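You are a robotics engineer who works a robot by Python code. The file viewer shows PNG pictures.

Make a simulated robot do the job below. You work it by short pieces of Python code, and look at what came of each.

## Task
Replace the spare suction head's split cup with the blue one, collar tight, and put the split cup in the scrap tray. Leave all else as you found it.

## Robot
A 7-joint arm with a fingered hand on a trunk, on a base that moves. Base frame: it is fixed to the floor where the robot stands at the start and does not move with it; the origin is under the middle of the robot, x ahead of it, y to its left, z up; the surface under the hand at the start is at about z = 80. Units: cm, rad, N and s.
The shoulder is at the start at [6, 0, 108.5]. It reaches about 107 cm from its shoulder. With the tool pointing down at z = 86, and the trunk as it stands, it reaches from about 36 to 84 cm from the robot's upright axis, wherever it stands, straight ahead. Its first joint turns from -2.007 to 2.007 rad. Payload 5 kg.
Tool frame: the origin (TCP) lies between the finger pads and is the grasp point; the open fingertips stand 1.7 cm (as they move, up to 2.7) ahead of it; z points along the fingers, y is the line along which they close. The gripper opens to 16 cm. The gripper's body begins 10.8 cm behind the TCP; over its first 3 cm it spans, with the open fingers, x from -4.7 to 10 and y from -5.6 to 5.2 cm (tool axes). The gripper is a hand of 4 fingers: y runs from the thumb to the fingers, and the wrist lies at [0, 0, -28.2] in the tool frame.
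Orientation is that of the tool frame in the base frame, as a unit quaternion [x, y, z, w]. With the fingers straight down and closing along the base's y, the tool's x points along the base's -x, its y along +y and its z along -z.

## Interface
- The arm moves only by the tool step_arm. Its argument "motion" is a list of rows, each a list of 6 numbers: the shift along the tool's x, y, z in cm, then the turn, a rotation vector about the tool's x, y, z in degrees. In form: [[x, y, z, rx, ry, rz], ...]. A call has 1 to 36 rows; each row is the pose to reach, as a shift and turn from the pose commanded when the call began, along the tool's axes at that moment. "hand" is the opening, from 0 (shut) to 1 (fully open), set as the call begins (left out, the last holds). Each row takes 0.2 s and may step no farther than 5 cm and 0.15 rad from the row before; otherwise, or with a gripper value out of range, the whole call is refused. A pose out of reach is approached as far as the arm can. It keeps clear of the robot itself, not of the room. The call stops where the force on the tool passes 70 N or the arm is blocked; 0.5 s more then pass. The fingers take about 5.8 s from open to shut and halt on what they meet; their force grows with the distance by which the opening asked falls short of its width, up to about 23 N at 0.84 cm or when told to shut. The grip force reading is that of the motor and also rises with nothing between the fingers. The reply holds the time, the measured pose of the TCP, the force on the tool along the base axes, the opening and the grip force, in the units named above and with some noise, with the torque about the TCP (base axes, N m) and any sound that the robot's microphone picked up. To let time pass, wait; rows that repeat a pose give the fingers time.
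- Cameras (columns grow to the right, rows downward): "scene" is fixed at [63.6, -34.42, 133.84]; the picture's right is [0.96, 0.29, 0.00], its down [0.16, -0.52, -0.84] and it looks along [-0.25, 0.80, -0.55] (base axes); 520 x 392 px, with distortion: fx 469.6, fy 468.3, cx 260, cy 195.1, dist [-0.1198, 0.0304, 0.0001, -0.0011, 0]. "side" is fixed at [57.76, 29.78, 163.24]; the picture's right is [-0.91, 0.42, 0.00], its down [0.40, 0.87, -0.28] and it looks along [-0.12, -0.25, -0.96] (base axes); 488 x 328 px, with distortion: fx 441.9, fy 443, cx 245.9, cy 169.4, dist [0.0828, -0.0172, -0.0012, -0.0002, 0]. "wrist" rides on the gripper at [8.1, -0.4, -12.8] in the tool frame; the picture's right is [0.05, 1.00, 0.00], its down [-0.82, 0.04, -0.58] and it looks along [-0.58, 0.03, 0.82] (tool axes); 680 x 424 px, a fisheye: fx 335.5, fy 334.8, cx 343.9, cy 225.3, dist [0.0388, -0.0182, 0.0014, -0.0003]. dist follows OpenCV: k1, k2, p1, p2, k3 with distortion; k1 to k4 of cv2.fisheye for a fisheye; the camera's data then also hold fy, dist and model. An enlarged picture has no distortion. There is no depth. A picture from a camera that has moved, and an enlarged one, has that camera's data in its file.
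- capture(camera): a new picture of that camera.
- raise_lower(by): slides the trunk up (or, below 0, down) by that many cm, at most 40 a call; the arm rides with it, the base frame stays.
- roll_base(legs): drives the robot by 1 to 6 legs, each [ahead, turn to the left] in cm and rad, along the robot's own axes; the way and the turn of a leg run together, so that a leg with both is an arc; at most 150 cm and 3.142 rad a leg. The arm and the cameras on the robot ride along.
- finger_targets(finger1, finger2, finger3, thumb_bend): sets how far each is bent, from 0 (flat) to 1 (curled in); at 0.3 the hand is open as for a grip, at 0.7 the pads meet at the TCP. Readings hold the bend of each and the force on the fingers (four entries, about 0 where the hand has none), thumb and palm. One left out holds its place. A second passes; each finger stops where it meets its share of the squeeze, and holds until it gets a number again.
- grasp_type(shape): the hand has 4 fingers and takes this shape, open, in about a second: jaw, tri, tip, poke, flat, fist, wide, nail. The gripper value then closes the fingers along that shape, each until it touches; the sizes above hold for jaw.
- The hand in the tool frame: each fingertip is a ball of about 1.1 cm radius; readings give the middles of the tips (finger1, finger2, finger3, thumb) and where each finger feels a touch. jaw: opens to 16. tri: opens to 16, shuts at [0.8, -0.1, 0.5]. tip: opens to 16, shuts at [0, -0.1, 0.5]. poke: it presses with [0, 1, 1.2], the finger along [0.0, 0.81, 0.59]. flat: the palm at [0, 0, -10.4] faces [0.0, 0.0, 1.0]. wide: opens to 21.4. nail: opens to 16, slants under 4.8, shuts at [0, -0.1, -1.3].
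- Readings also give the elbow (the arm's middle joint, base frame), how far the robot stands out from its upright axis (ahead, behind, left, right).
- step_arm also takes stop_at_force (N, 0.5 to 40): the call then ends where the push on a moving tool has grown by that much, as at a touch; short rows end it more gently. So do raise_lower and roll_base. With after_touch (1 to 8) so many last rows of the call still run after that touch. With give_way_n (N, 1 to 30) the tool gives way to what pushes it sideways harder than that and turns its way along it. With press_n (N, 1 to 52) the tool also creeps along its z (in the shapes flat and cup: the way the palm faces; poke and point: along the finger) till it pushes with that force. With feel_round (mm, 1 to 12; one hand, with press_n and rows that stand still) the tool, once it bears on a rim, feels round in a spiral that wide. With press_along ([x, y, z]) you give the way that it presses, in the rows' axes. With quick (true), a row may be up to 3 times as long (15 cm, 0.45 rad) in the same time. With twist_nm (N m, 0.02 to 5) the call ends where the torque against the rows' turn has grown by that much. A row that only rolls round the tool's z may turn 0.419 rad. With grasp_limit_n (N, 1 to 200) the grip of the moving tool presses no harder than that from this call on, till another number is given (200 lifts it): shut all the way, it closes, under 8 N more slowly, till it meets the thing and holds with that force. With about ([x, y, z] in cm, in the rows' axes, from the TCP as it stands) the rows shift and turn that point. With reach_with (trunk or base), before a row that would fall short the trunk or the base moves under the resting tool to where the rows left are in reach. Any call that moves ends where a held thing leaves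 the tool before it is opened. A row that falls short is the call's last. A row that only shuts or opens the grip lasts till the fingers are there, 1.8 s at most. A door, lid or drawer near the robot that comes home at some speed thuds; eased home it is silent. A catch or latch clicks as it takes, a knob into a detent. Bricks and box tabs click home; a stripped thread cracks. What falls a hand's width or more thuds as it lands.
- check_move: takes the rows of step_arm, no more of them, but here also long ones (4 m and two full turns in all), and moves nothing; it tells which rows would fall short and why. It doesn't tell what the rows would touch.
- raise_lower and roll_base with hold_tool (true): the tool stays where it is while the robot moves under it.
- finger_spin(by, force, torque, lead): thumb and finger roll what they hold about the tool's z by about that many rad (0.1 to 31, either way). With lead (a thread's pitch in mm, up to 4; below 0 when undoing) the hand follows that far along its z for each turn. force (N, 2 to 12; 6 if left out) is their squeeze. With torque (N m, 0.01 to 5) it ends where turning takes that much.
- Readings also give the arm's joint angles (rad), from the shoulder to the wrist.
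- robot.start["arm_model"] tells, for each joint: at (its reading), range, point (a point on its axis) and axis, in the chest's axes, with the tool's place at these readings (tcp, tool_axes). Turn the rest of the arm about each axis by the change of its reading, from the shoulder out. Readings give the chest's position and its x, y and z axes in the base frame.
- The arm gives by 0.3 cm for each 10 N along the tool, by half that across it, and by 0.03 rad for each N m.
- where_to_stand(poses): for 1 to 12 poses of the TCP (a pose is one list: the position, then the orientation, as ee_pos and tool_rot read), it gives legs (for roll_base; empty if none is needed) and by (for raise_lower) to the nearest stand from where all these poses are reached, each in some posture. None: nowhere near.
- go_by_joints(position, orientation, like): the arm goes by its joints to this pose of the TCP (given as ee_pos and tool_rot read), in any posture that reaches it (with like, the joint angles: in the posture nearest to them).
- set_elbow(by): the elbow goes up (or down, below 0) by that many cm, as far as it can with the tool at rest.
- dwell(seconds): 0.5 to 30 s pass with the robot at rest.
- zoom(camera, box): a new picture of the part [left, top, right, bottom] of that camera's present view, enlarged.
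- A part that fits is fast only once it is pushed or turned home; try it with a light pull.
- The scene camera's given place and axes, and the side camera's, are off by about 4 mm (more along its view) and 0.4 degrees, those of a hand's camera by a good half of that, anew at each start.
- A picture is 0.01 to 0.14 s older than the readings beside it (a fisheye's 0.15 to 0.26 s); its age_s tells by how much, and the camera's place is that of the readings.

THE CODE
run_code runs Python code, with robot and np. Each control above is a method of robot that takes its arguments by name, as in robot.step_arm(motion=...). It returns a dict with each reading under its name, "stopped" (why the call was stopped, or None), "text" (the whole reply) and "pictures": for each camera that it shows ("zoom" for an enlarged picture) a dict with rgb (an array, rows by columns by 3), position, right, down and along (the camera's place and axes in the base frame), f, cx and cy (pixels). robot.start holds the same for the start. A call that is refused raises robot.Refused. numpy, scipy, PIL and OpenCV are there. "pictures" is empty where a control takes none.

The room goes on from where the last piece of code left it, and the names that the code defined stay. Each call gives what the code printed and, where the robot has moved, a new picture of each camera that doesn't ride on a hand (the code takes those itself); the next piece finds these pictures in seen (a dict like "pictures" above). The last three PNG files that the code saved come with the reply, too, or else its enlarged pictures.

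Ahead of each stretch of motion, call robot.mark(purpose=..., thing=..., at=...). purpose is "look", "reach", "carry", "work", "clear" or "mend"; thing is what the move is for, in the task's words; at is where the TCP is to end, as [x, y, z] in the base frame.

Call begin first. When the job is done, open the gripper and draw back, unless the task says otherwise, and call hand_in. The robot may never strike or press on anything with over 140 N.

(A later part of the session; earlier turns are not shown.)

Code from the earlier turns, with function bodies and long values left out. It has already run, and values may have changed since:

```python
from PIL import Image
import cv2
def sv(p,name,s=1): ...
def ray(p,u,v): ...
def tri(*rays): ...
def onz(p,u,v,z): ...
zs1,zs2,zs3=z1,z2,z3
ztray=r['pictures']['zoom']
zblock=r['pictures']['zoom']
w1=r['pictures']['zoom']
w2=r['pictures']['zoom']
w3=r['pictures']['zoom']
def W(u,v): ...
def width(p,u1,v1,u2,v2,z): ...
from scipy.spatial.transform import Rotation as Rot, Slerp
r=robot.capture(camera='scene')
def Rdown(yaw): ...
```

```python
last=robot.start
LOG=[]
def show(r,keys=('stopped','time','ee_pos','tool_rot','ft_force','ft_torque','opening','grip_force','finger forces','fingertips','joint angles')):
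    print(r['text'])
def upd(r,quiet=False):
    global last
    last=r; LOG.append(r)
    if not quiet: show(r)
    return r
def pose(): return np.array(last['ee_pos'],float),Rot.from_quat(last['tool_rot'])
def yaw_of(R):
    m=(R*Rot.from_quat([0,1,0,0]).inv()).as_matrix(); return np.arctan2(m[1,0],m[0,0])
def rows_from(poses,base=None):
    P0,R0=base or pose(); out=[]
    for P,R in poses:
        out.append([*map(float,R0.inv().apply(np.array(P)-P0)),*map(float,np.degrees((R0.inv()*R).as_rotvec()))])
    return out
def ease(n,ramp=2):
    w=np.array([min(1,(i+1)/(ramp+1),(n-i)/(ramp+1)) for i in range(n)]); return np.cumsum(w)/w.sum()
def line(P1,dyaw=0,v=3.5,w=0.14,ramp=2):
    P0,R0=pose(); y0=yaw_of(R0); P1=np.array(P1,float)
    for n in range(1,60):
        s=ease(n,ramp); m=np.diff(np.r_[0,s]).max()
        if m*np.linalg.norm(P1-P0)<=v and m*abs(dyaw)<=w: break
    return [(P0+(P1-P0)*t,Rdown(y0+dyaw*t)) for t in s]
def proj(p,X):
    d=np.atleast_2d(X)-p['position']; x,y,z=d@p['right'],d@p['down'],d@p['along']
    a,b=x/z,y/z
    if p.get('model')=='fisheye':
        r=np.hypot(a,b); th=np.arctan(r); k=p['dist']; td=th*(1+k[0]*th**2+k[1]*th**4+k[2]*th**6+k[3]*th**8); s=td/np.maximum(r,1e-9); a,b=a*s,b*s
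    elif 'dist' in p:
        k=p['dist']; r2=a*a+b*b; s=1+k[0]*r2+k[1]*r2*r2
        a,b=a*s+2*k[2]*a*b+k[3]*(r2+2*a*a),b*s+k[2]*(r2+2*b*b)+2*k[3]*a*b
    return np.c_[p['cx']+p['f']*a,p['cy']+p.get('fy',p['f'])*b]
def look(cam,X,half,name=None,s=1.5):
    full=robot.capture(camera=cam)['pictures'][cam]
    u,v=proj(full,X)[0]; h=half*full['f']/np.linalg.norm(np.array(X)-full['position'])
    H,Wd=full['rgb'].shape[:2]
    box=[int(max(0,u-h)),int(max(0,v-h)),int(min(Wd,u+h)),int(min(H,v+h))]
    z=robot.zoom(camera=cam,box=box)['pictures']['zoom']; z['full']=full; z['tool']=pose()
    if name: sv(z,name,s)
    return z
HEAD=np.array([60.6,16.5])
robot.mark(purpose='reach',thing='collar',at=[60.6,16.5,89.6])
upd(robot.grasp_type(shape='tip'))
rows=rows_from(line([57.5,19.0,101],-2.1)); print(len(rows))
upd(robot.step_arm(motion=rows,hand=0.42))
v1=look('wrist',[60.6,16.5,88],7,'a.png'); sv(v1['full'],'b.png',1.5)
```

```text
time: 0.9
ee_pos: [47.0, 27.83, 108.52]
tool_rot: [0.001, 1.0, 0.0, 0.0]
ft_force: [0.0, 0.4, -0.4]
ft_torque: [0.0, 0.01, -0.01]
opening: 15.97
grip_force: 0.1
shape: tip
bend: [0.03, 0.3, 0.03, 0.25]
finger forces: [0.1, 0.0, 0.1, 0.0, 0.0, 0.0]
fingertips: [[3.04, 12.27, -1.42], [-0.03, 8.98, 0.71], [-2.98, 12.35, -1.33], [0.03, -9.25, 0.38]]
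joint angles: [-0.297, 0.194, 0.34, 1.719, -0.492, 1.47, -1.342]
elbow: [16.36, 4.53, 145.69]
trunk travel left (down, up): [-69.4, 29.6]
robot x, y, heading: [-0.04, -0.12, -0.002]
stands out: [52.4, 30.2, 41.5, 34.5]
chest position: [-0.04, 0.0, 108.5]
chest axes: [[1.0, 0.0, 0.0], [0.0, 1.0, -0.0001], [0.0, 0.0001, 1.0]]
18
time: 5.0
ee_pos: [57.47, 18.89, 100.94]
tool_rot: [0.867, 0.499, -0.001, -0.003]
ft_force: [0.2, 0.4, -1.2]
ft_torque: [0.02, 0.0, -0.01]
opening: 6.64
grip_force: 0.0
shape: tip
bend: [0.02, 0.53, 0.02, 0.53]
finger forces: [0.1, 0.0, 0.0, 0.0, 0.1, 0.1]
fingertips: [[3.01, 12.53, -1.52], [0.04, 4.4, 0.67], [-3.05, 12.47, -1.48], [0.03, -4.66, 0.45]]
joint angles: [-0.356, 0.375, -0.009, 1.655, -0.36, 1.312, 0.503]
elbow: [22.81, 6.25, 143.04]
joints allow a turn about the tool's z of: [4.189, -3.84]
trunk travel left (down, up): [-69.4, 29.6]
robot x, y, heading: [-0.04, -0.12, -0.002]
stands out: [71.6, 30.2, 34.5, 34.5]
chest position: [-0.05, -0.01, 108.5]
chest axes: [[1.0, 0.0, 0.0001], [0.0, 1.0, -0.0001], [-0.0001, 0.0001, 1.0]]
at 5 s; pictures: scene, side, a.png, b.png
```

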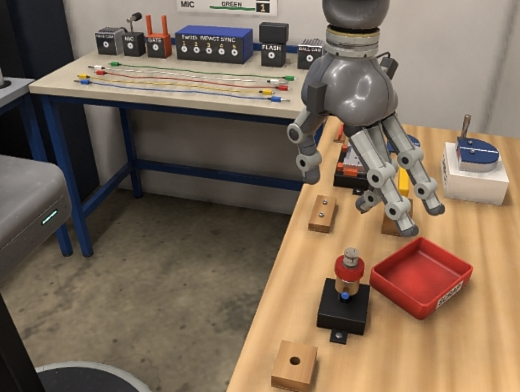

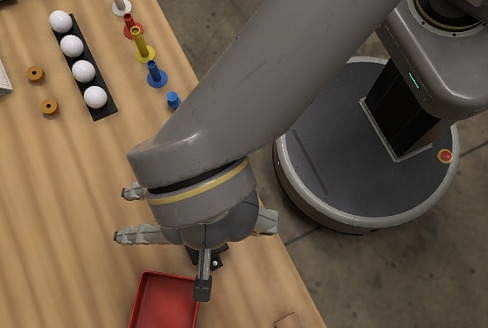

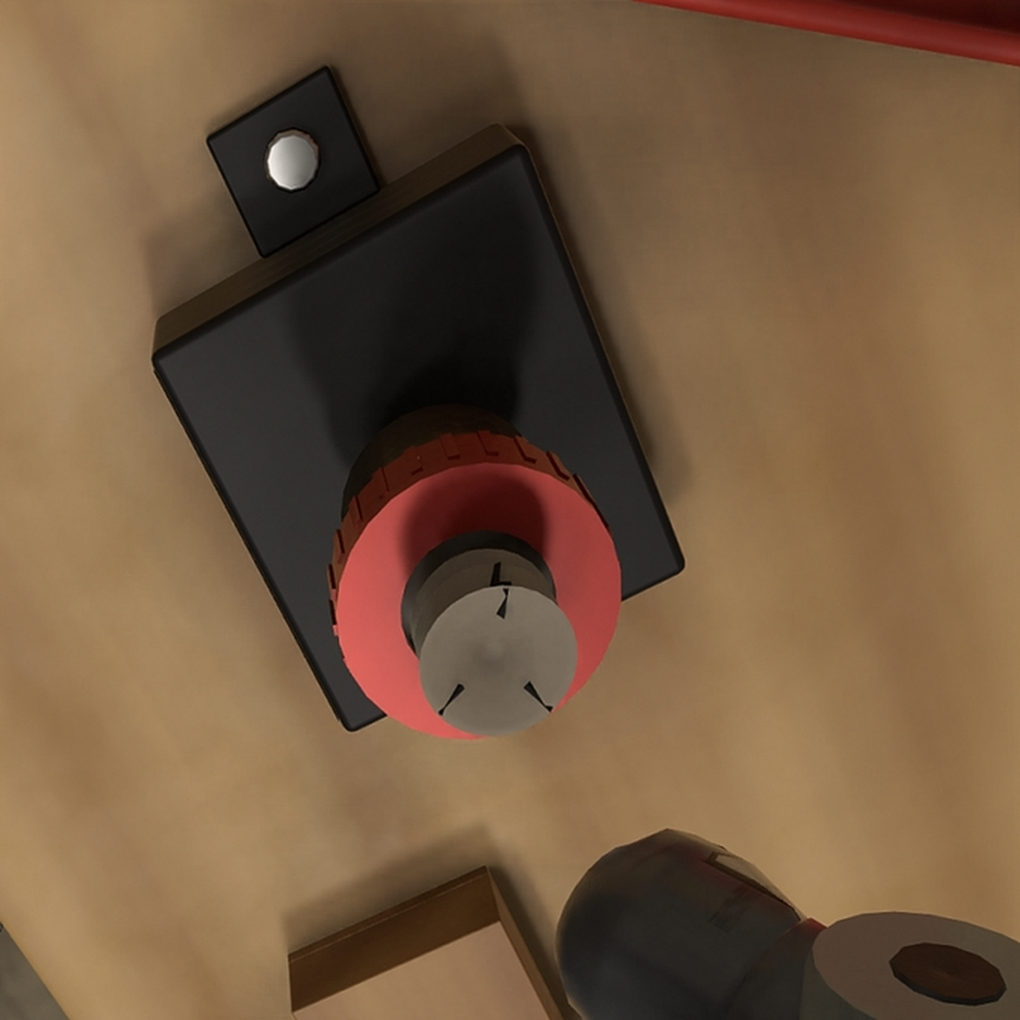

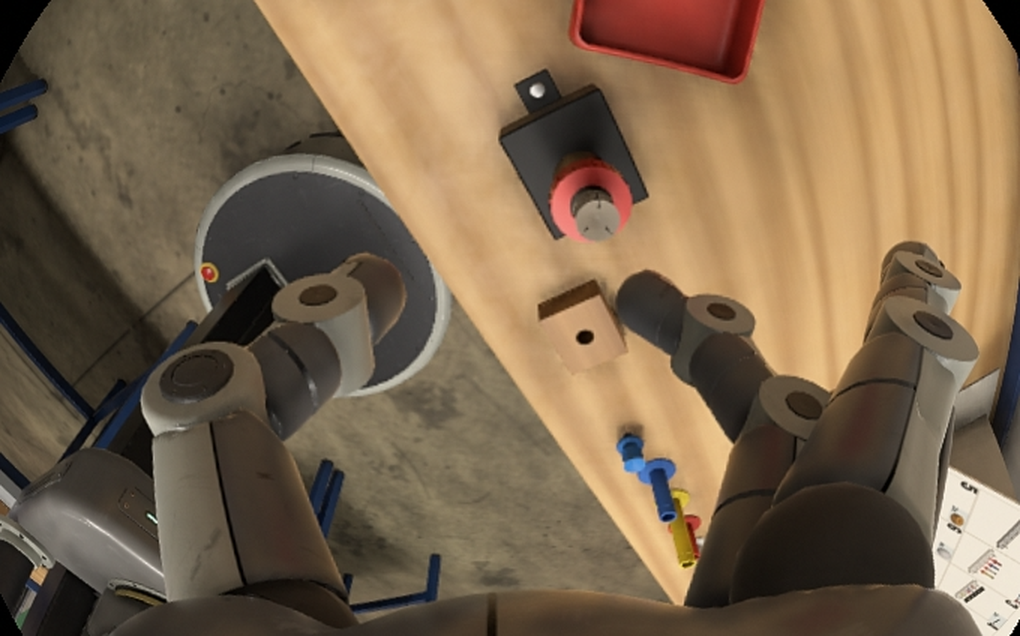

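```python
print(tri(ray(w1,*W(899,146)),ray(v1,498/1.5,662/1.5)))
vb1=look('wrist',[54.9,-10.5,82.5],4)
CMD=[np.array([57.5,19.0,101]),Rdown(yaw_of(Rot.from_quat(LOG[0]['tool_rot']))-2.1)]
def line(P1,dyaw=0,v=3.5,w=0.14,ramp=2,base=None):
    P0,R0=base or CMD; y0=yaw_of(R0); P1=np.array(P1,float)
    for n in range(1,80):
        s=ease(n,ramp); m=np.diff(np.r_[0,s]).max()
        if m*np.linalg.norm(P1-P0)<=v and m*abs(dyaw)<=w: break
    return [(P0+(P1-P0)*t,Rdown(y0+dyaw*t)) for t in s]
def brief(r):
    skip=('elbow','trunk travel','robot x','stands out','chest ','shape','bend')
    print('\n'.join(l for l in r['text'].split('\n') if not l.startswith(skip)))
show=brief
def go(poses,**kw):
    r=robot.step_arm(motion=rows_from(poses,tuple(CMD)),**kw); upd(r)
    if r['stopped'] or any(k in kw for k in ('press_n','give_way_n')):
        CMD[0],CMD[1]=pose(); print('STOPPED/RESET',r['stopped'])
    else: CMD[0],CMD[1]=np.array(poses[-1][0]),poses[-1][1]
    P,R=pose(); print('meas-cmd',np.round(P-CMD[0],2),'tool z',np.round(R.apply([0,0,1]),4),'yaw',round(yaw_of(R),3))
    return r
go(line([60.55,16.5,95.5],-2.2),hand=0.38)
v2=look('wrist',[60.6,16.5,88],6,'a.png'); sv(v2['full'],'b.png',1.5)
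print(tri(ray(w1,*W(899,146)),ray(v1,498/1.5,662/1.5)))
```

```text
(array([60.52404063, 16.58148901, 92.01389355]), [np.float64(0.16091731714160337), np.float64(0.16091731714159493)])
time: 9.0
ee_pos: [60.56, 16.33, 95.46]
tool_rot: [0.836, -0.548, 0.0, -0.001]
ft_force: [-0.3, 1.0, -0.4]
ft_torque: [0.05, 0.04, -0.02]
opening: 6.02
grip_force: 0.0
finger forces: [0.0, 0.0, 0.0, 0.0, 0.0, 0.1]
fingertips: [[2.96, 12.39, -1.53], [0.0, 4.18, 0.64], [-2.94, 12.31, -1.56], [0.01, -4.25, 0.33]]
joint angles: [-0.628, 0.517, -0.447, 1.644, -0.084, 1.218, 2.499]
joints allow a turn about the tool's z of: [2.094, -6.109]
meas-cmd [ 0.01 -0.17 -0.04] tool z [ 0.0011  0.0017 -1.    ] yaw 1.981
(array([60.52404063, 16.58148901, 92.01389355]), [np.float64(0.16091731714160337), np.float64(0.16091731714159493)])
at 9 s; pictures: scene, side, a.png, b.png
```

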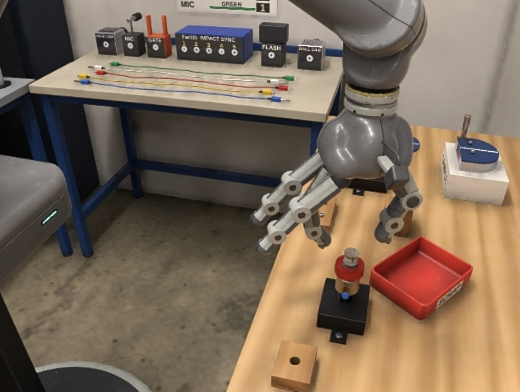

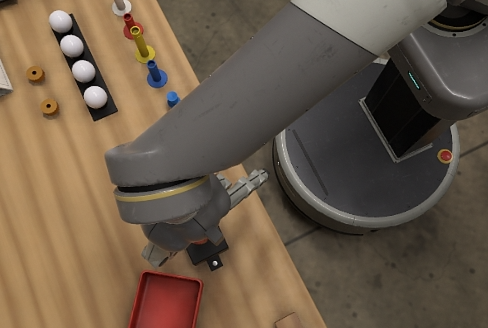

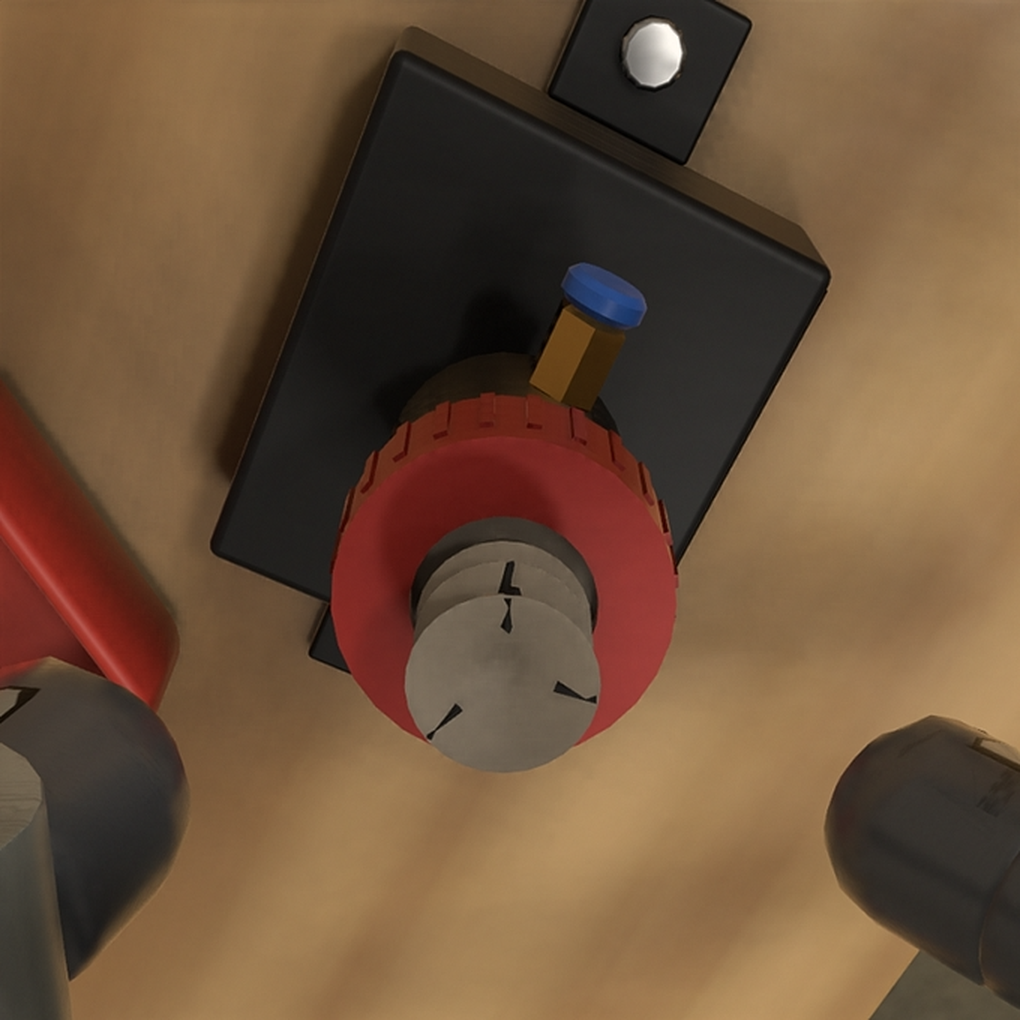

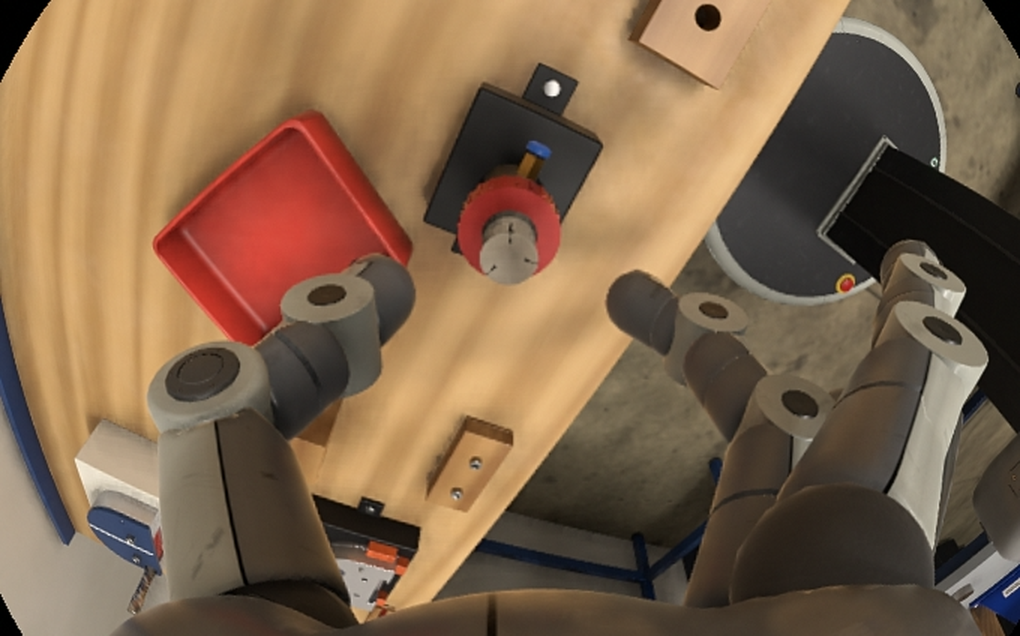

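```python
from scipy.optimize import least_squares
from scipy.ndimage import map_coordinates, gaussian_filter
def circ(c,r,th,R=None):
    pts=np.c_[r*np.cos(th),r*np.sin(th),0*th]
    if R is not None: pts=R.apply(pts)
    return pts+c
def edges(p,c,r,rng=6,n=120,thr=6,R=None):
    th=np.linspace(0,2*np.pi,n,endpoint=False)
    uv=proj(p,circ(c,r,th,R)); t=proj(p,circ(c,r,th+1e-3,R))-uv; t/=np.linalg.norm(t,axis=1)[:,None]; nn=np.c_[t[:,1],-t[:,0]]
    im=gaussian_filter(p['rgb'].astype(float),(0.8,0.8,0)); s=np.arange(-rng,rng+.01,.25); out=[]
    for a,b in zip(uv,nn):
        q=a+s[:,None]*b
        if q.min()<1 or q[:,0].max()>im.shape[1]-2 or q[:,1].max()>im.shape[0]-2: continue
        pr=np.stack([map_coordinates(im[...,k],[q[:,1],q[:,0]],order=1) for k in range(3)],1)
        g=np.linalg.norm(pr[4:]-pr[:-4],axis=1); i=g.argmax()
        if g[i]>thr and 0<i<len(g)-1: out.append(q[i+2])
    return np.array(out)
def backz(p,uv,z):
    d=p['along']+np.outer((uv[:,0]-p['cx'])/p['f'],p['right'])+np.outer((uv[:,1]-p['cy'])/p['f'],p['down'])
    return p['position']+d*((z-p['position'][2])/d[:,2])[:,None]
def fit1(p,u,v,z,r,rngs=(8,4,2)):
    c=onz(p,u,v,z)
    for g in rngs:
        e=edges(p,c,r,g); X=backz(p,e,z)
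        f=lambda x:np.hypot(X[:,0]-x[0],X[:,1]-x[1])-x[2]
        s=least_squares(f,[c[0],c[1],r],loss='cauchy',f_scale=0.01); c=np.r_[s.x[:2],z]; r=s.x[2]
    ok=abs(f(s.x))<0.02
    return c,r,e[ok]
def draw(p,items,name,s=1.5):
    im=cv2.resize(p['rgb'],None,fx=s,fy=s,interpolation=cv2.INTER_CUBIC)
    for uv in items:
        for u,v in uv: cv2.circle(im,(int(round((u+.5)*s-.5)),int(round((v+.5)*s-.5))),1,(0,255,0),-1)
    Image.fromarray(im).save(name)
OBS=[]
for nm,p,cam,cu,co in (('w1',w1,'wrist',W(899,146),W(838,231)),('v1',v1,'wrist',(498/1.5,662/1.5),(479/1.5,605/1.5)),('v2',v2,'wrist',(502/1.5,685/1.5),(504/1.5,604/1.5)),('sc',zs1,'scene',(265,74.5),(255.5,142.5)),('si',zs2,'side',(220.5,154.5),(228.5,166.5))):
    a=fit1(p,*cu,92,1.06); b=fit1(p,*co,89.85,2.05)
    print(nm,np.round(a[0],2),round(a[1],3),len(a[2]),np.round(b[0],2),round(b[1],3),len(b[2]))
    OBS+= [(p,cam,'cup',a[2]),(p,cam,'col',b[2])]
    if nm in('v1','v2','w1'): draw(p,[a[2],b[2]],nm+'.png',1)
def adj(p,e):
    M=np.array([p['right'],p['down'],p['along']]).T
    M2=M@Rot.from_rotvec(e[3:6]).as_matrix(); q=dict(p); q['position']=p['position']+M@e[:3]; q['right'],q['down'],q['along']=M2.T
    return q
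PTS={'s1':[(zblock,'scene',914/2,162/2),(zs2,'side',371/2,103/2),(w1,'wrist',*W(1102,525)),(v2,'wrist',653/1.5,54/1.5)],
     's2':[(w1,'wrist',*W(143,515)),(v1,'wrist',292/1.5,160/1.5)],
     'hole':[(zblock,'scene',463/2,435/2),(w2,'wrist',*W(684,350))],
     'blue':[(zs3,'side',436/2,263/2),(w3,'wrist',720/2,771/2)]}
def res(x):
    E=dict(wrist=x[6:12],scene=x[12:18],side=x[18:24]); out=[]
    for p,cam,k,e in OBS:
        z,r=(x[2],x[3]) if k=='cup' else (x[4],x[5])
        X=backz(adj(p,E[cam]),e,z); out.append((np.hypot(X[:,0]-x[0],X[:,1]-x[1])-r)/0.02/np.sqrt(len(e)/6))
    for i,(k,l) in enumerate(PTS.items()):
        X=x[24+3*i:27+3*i]
        for p,cam,u,v in l:
            o,d=ray(adj(p,E[cam]),u,v); out.append(np.cross(d,X-o)/0.04)
    out+= [E['wrist']/np.r_[.2,.2,.3,.004,.004,.004],E['scene']/np.r_[.4,.4,.6,.007,.007,.007],E['side']/np.r_[.4,.4,.6,.007,.007,.007]]
    return np.concatenate(out)
x0=np.r_[60.6,16.5,92,1.06,89.85,2.05,np.zeros(18),60.6,11.3,80.7,60.6,21.7,80.7,56.3,3.8,82.4,54.9,-10.5,84.2]
s=least_squares(res,x0); x=s.x; sd=np.sqrt(np.diag(np.linalg.inv(s.jac.T@s.jac)))
np.set_printoptions(suppress=True,precision=4,linewidth=150)
print(s.cost,x[:6],sd[:6]); print(x[6:24].reshape(3,6)); print(sd[6:24].reshape(3,6)); print(x[24:].reshape(-1,3))
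CAL=dict(wrist=x[6:12],scene=x[12:18],side=x[18:24])
```

```text
w1 [60.63 16.39 92.  ] 1.063 116 [60.66 16.37 89.85] 2.051 91
v1 [60.51 16.75 92.  ] 1.05 117 [60.49 16.72 89.85] 2.036 108
v2 [60.77 16.45 92.  ] 1.053 114 [60.77 16.5  89.85] 2.037 83
sc [61.18 16.57 92.  ] 1.059 117 [61.19 16.64 89.85] 2.039 94
si [60.49 16.65 92.  ] 1.061 115 [60.49 16.64 89.85] 2.046 113
7.706947059747762 [60.6003 16.5473 91.7525  1.0607 89.6455  2.0456] [0.0119 0.0128 0.2263 0.0044 0.2294 0.0061]
[[ 0.0401  0.0969  0.1635  0.0049  0.0031  0.0062]
 [-0.3776 -0.0607 -0.179  -0.0011 -0.0034  0.005 ]
 [-0.1839  0.0853  0.1103  0.0007  0.0012  0.0037]]
[[0.0422 0.1273 0.1796 0.0017 0.0017 0.0018]
 [0.2605 0.2674 0.2479 0.0038 0.0041 0.003 ]
 [0.218  0.2193 0.2898 0.003  0.0029 0.0051]]
[[ 60.7263  11.3412  80.4451]
 [ 60.5584  21.7522  80.2425]
 [ 55.9415   3.9122  82.0803]
 [ 54.9075 -10.9462  83.3521]]
at 9 s; pictures: w1.png, v1.png, v2.png
```

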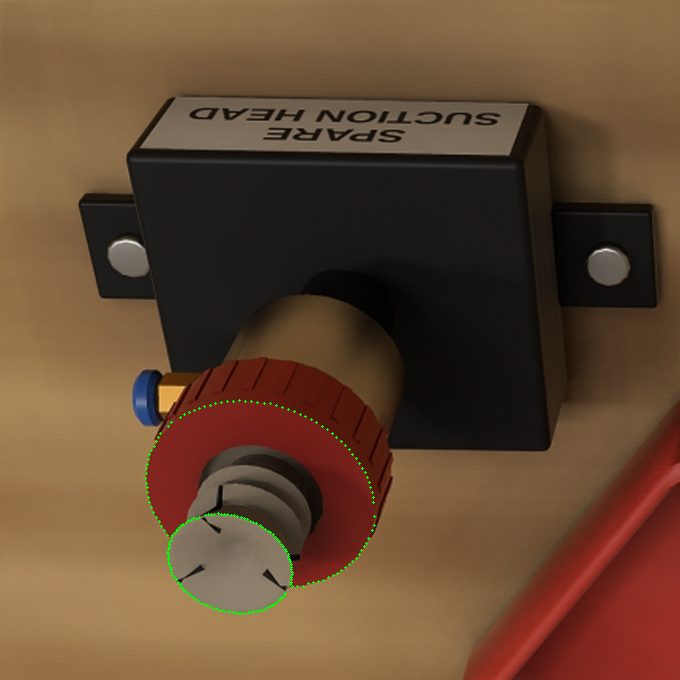

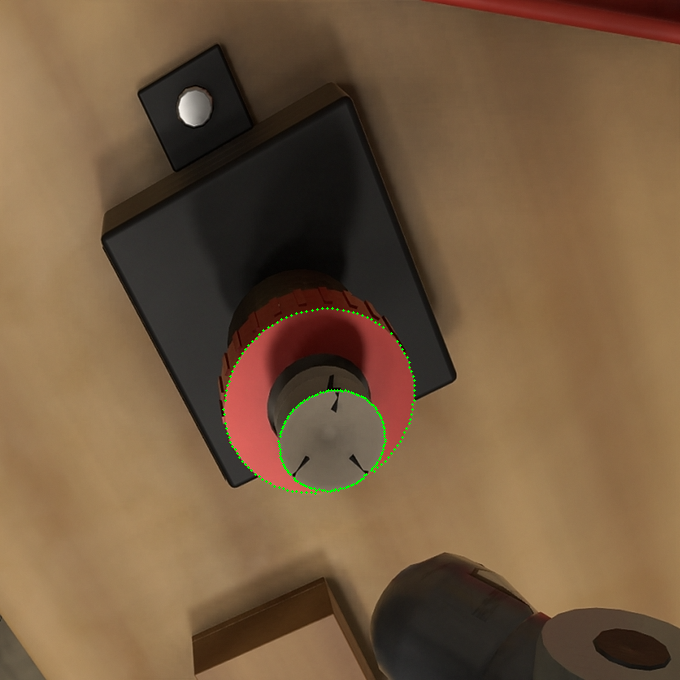

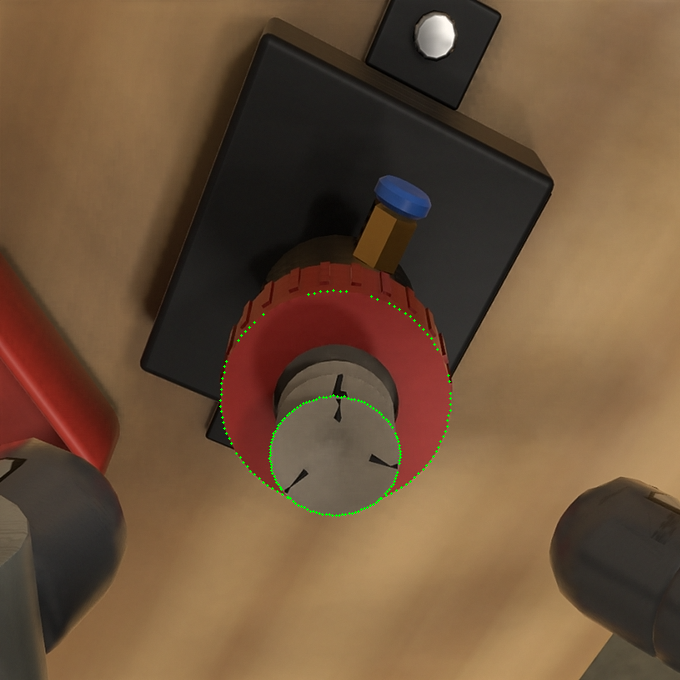

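```python
def sphere_outline(p,c,r,n=60):
    d=c-p['position']; L=np.linalg.norm(d); d/=L; a=np.cross(d,[0.3,0.2,1]); a/=np.linalg.norm(a); b=np.cross(d,a); th=np.linspace(0,2*np.pi,n)
    rr=r*L/np.sqrt(L*L-r*r)
    return proj(p,c+rr*(np.outer(np.cos(th),a)+np.outer(np.sin(th),b)))
def tips():
    P,R=pose(); return P+R.apply(np.array(last['fingertips']))
zz=look('scene',[60.6,16.5,92],6.5)
q=adj(zz,CAL['scene']); T=tips(); th=np.linspace(0,2*np.pi,80)
draw(zz,[sphere_outline(q,T[1],1.1),sphere_outline(q,T[3],1.1)]+[proj(q,circ(np.array([60.6,16.547,z]),2.046,th)) for z in (89.645,88.045)],'a.png',2.5)
zw=look('wrist',[60.6,16.4,94.8],6)
q=adj(zw,CAL['wrist'])
draw(zw,[sphere_outline(q,T[1],1.1),sphere_outline(q,T[3],1.1)]+[proj(q,circ(np.array([60.6,16.547,z]),2.046,th)) for z in (89.645,88.045)],'b.png',1.5)
```

```text
at 9 s; pictures: a.png, b.png
```

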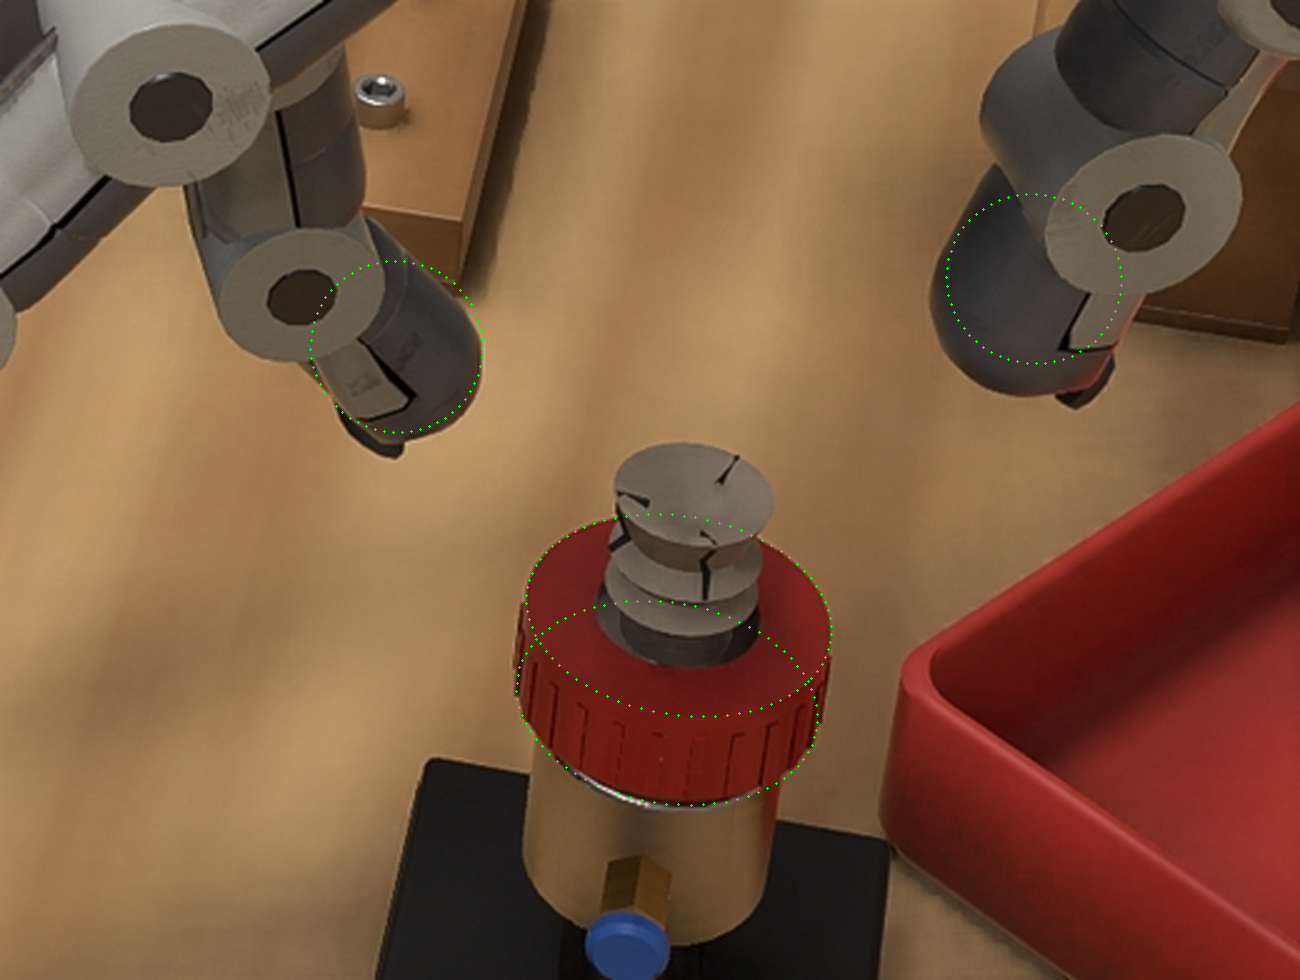

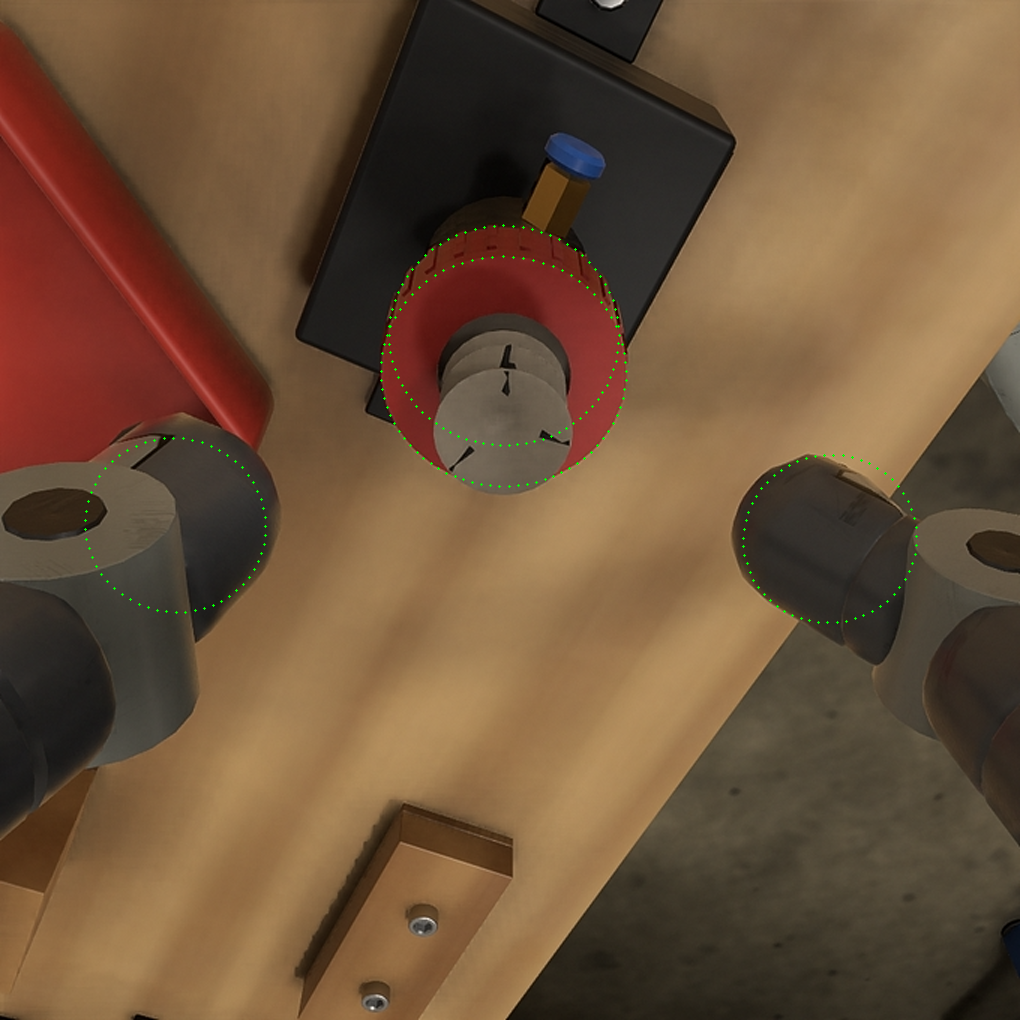

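```python
HEAD=np.array([60.61,16.55])
robot.mark(purpose='reach',thing='collar',at=[60.61,16.55,89.6])
go(line([60.60,16.70,89.62],0,v=1.8),hand=0.34)
def head_views(zc=89.6,half=5,names=('a.png','b.png'),marks=True):
    zz=look('scene',[*HEAD,zc],half); zw=look('wrist',[*HEAD,zc],half)
    sv(zz,names[0],2.2); sv(zw,names[1],1.3); return zz,zw
zz,zw=head_views()
q=adj(zw,CAL['wrist'])
for z,r in ((91.7525,1.06),(89.6455,2.046)):
    a=fit1(q,*proj(q,[*HEAD,z])[0],z,r); print(a[0],a[1],len(a[2]))
v3=zw
```

```text
time: 10.7
ee_pos: [60.52, 16.46, 89.58]
tool_rot: [0.837, -0.547, 0.0, 0.0]
ft_force: [-0.6, -1.2, -0.4]
ft_torque: [0.0, 0.03, 0.04]
opening: 5.31
grip_force: 0.0
finger forces: [0.1, 0.0, 0.1, 0.1, 0.1, 0.1]
fingertips: [[3.01, 12.46, -1.53], [-0.04, 3.76, 0.65], [-2.96, 12.53, -1.51], [-0.02, -3.99, 0.52]]
joint angles: [-0.616, 0.593, -0.426, 1.688, 0.002, 1.08, 2.513]
joints allow a turn about the tool's z of: [2.094, -6.109]
meas-cmd [-0.08 -0.24 -0.04] tool z [ 0.  0. -1.] yaw 1.984
[60.6042 16.6045 91.7525] 1.0438425212469729 111
[60.5969 16.6185 89.6455] 2.0181865393150176 80
at 11 s; pictures: scene, side, a.png, b.png
```

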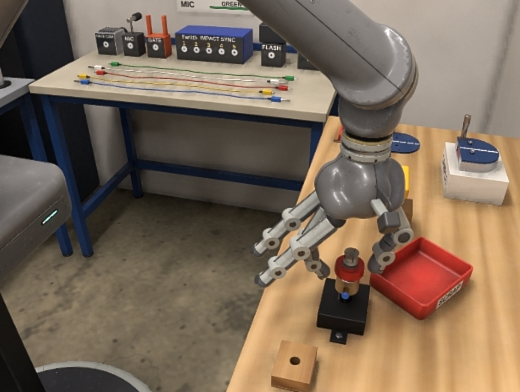

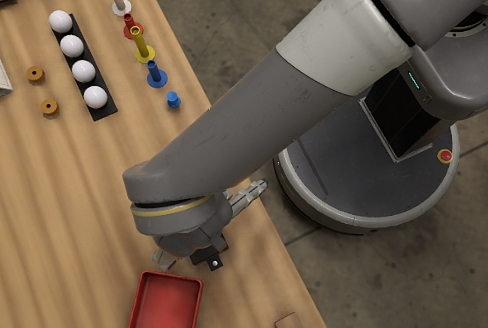

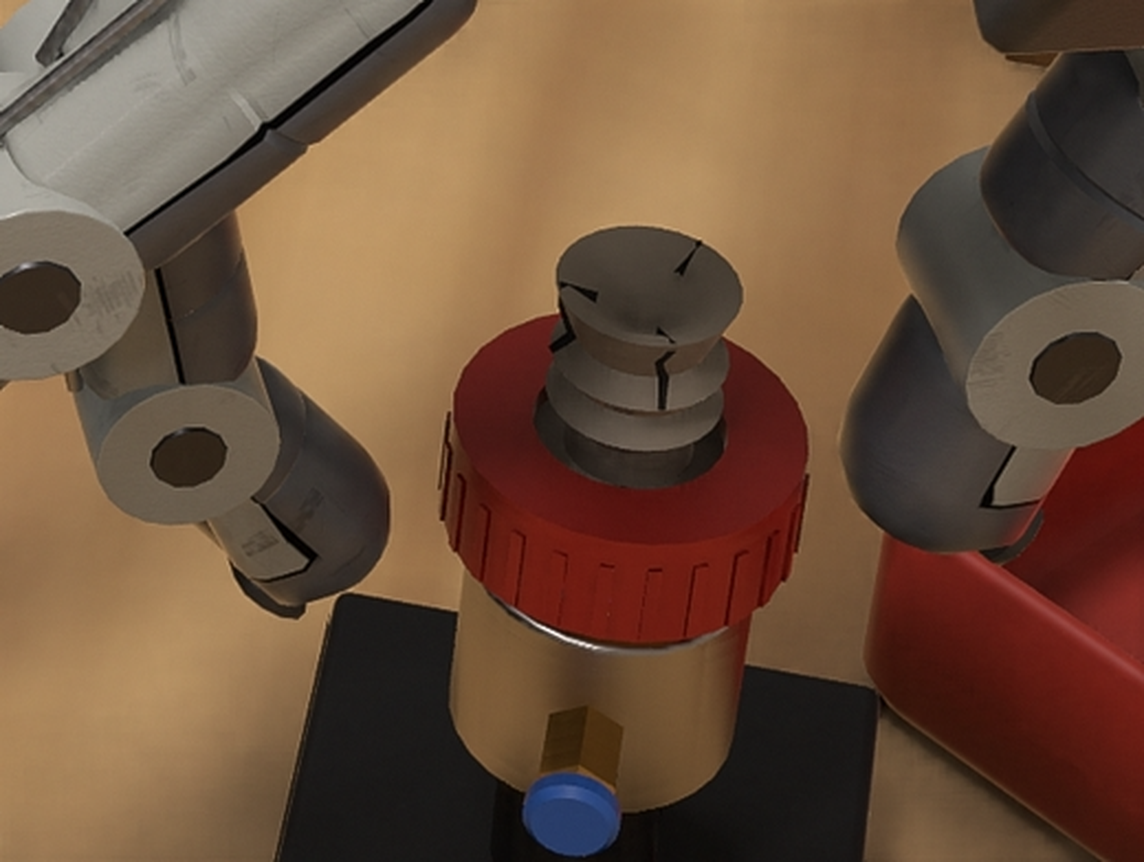

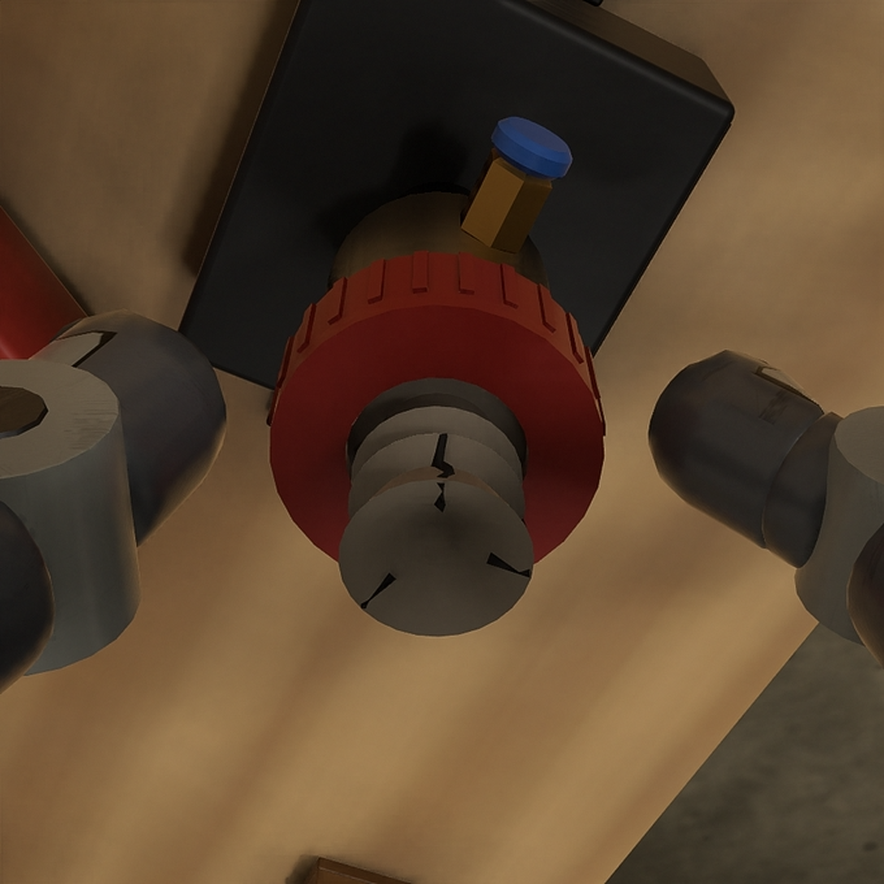

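```python
q=adj(v3,CAL['wrist'])
for k,z,r in (('cup',91.7525,1.044),('col',89.6455,2.018)):
    a=fit1(q,*proj(q,[60.6,16.61,z])[0],z,r); OBS.append((v3,'wrist',k,a[2]))
def key(p): return tuple(np.round(p['position'],0))
def bundle():
    keys=sorted({key(p) for p,c,_,_ in OBS if c=='wrist'}); n0=24+3*len(PTS)
    def res(x):
        E=dict(wrist=x[6:12],scene=x[12:18],side=x[18:24]); out=[]; N=x[n0:].reshape(-1,6)
        A=lambda p,cam: adj(p,E[cam]+(N[keys.index(key(p))] if cam=='wrist' and key(p) in keys else 0))
        for p,cam,k,e in OBS:
            z,r=(x[2],x[3]) if k=='cup' else (x[4],x[5])
            X=backz(A(p,cam),e,z); out.append((np.hypot(X[:,0]-x[0],X[:,1]-x[1])-r)/0.01/np.sqrt(len(e)/6))
        for i,(k,l) in enumerate(PTS.items()):
            X=x[24+3*i:27+3*i]
            for p,cam,u,v in l:
                o,d=ray(A(p,cam),u,v); out.append(np.cross(d,X-o)/0.03)
        out+= [E['wrist']/np.r_[.2,.2,.3,.004,.004,.004],E['scene']/np.r_[.4,.4,.6,.007,.007,.007],E['side']/np.r_[.4,.4,.6,.007,.007,.007],(N/np.r_[.03,.03,.03,.001,.001,.001]).ravel()]
        return np.concatenate(out)
    s=least_squares(res,np.r_[x0,np.zeros(6*len(keys))]); x=s.x; sd=np.sqrt(np.diag(np.linalg.inv(s.jac.T@s.jac)))
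    print(s.cost,x[:6],sd[:6]); print(x[6:24].reshape(3,6)); print(x[24:n0].reshape(-1,3)); print(x[n0:].reshape(-1,6))
    return x
x=bundle()
CAL=dict(wrist=x[6:12],scene=x[12:18],side=x[18:24])
T=tips()
q=adj(zz,CAL['scene']); draw(zz,[sphere_outline(q,T[1],1.1),sphere_outline(q,T[3],1.3)]+[proj(q,circ(np.r_[x[:2],z],x[5],th)) for z in (x[4],x[4]-1.6)],'a.png',2.2)
q=adj(zw,CAL['wrist']); draw(zw,[sphere_outline(q,T[1],1.1),sphere_outline(q,T[3],1.3)]+[proj(q,circ(np.r_[x[:2],z],x[5],th)) for z in (x[4],x[4]-1.6)],'b.png',1.5)
for i in range(3): print(robot.capture(camera='wrist')['pictures']['wrist']['position'])
```

```text
24.573770474566718 [60.6344 16.5656 91.6763  1.0665 89.5661  2.0559] [0.0245 0.026  0.2183 0.0033 0.2205 0.0055]
[[ 0.0094 -0.0108  0.0287  0.0021  0.0049  0.0025]
 [-0.4246  0.0744 -0.3378  0.0001 -0.003   0.0032]
 [-0.1711  0.035  -0.0832  0.      0.0008  0.0014]]
[[ 60.7809  11.3488  80.3458]
 [ 60.5527  21.7974  80.181 ]
 [ 55.996    3.8716  81.9956]
 [ 54.9958 -10.976   83.3423]]
[[ 0.0148 -0.0264  0.0064  0.0008  0.0007  0.0001]
 [ 0.0081  0.018   0.0081 -0.0003  0.      0.    ]
 [-0.0009 -0.0176 -0.0583  0.0002 -0.      0.    ]
 [-0.0219  0.0258  0.0441 -0.0005 -0.0003  0.    ]]
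[ 64.1    9.42 102.34]
[ 64.1    9.42 102.34]
[ 64.1    9.42 102.34]
at 11 s; pictures: a.png, b.png
```

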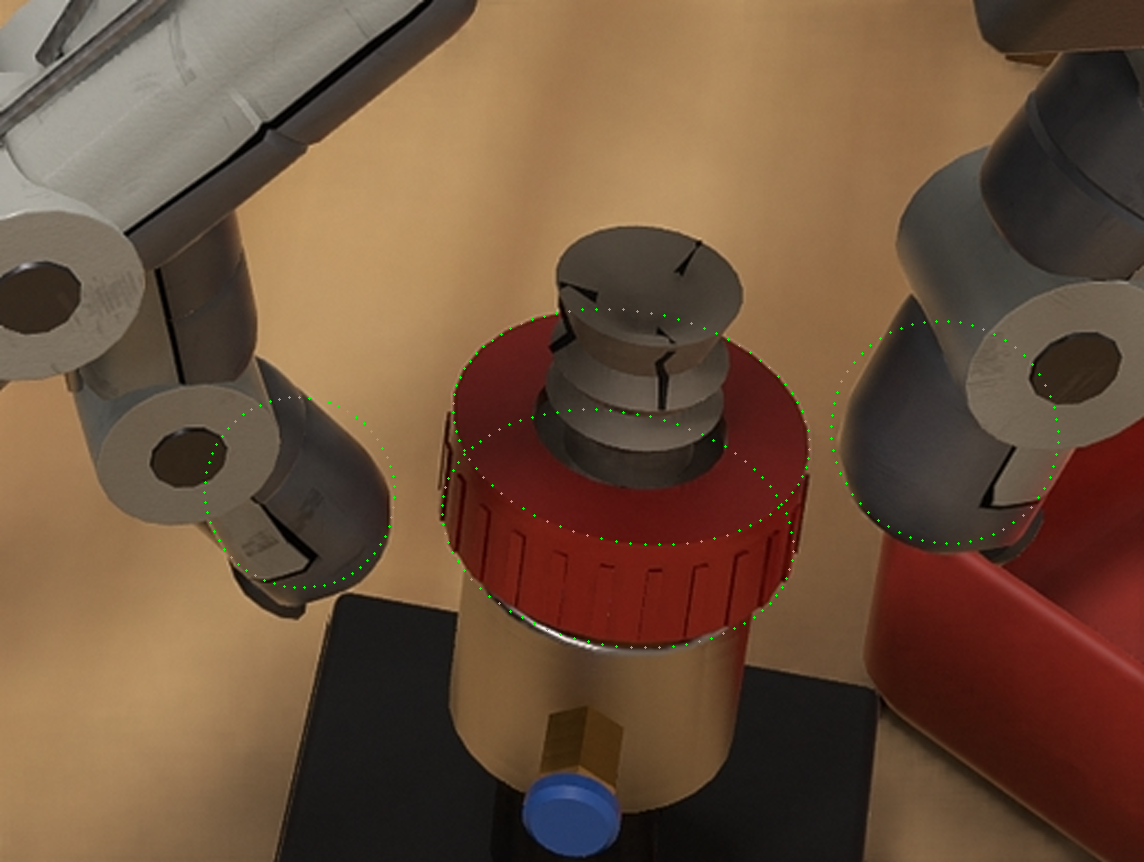

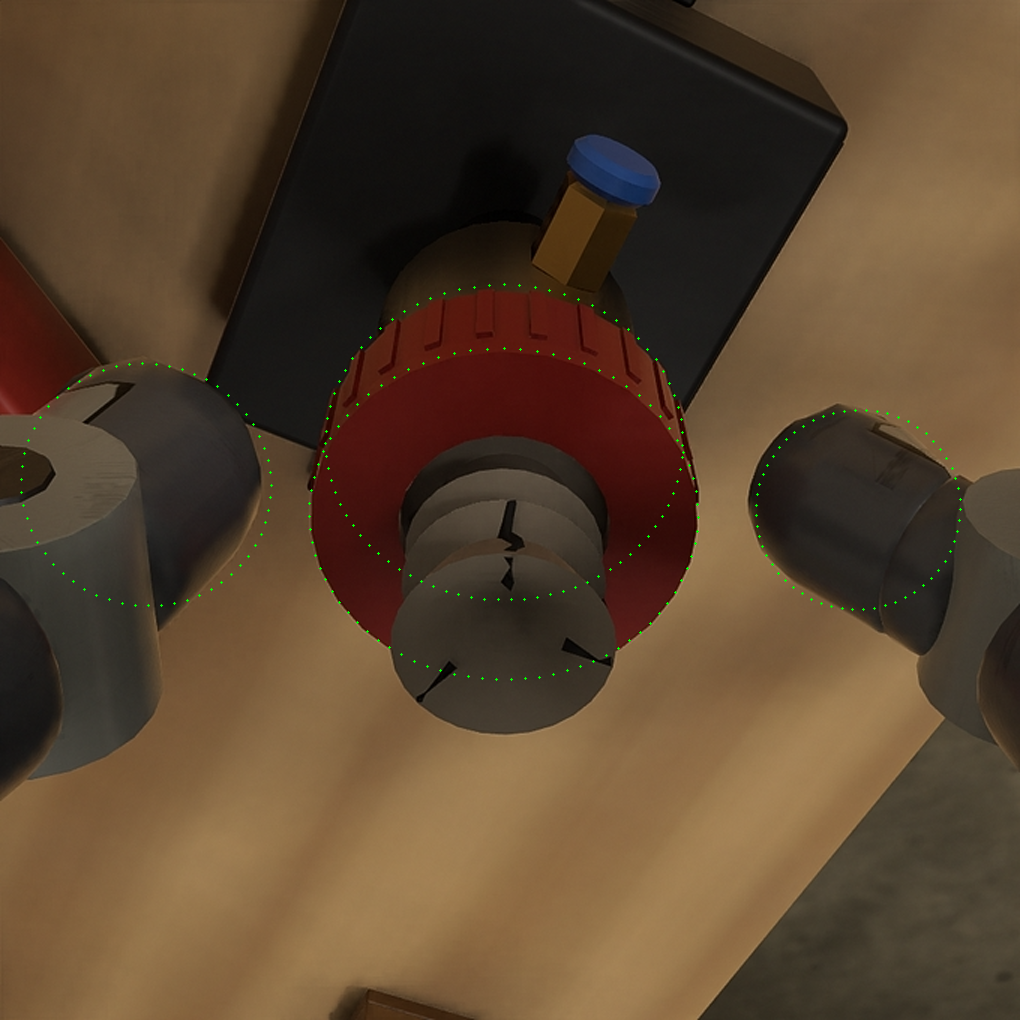

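```python
HEAD=np.array([60.63,16.57]); ZC,RC,ZCUP,RCUP=x[4],x[5],x[2],x[3]
robot.mark(purpose='reach',thing='collar',at=[60.63,16.57,89.6])
P=CMD[0]+[0.10,0.10,0]
go([(P,CMD[1])]*4,hand=0.0)
zz,zw=head_views(); g0=zw
```

```text
time: 12.5
ee_pos: [60.64, 16.8, 89.44]
tool_rot: [0.837, -0.547, 0.0, 0.001]
ft_force: [-0.7, 1.6, -0.1]
mean force: [-0.1, 0.66, 0.12]
ft_torque: [0.0, 0.03, 0.05]
opening: 3.51
grip_force: 23.1
finger forces: [0.0, 20.9, 0.0, 0.2, 20.6, 0.1]
fingertips: [[2.99, 10.18, 0.11], [0.01, 2.95, 0.57], [-3.02, 10.27, 0.15], [-0.06, -2.89, 0.38]]
touch: [-, [0.01, 2.09, 0.63], -, [0.21, -1.97, 0.44]]
joint angles: [-0.616, 0.597, -0.424, 1.684, 0.002, 1.082, 2.513]
joints allow a turn about the tool's z of: [2.094, -6.109]
meas-cmd [-0.06  0.   -0.18] tool z [-0.0011 -0.0017 -1.    ] yaw 1.984
at 13 s; pictures: scene, side, a.png, b.png
```

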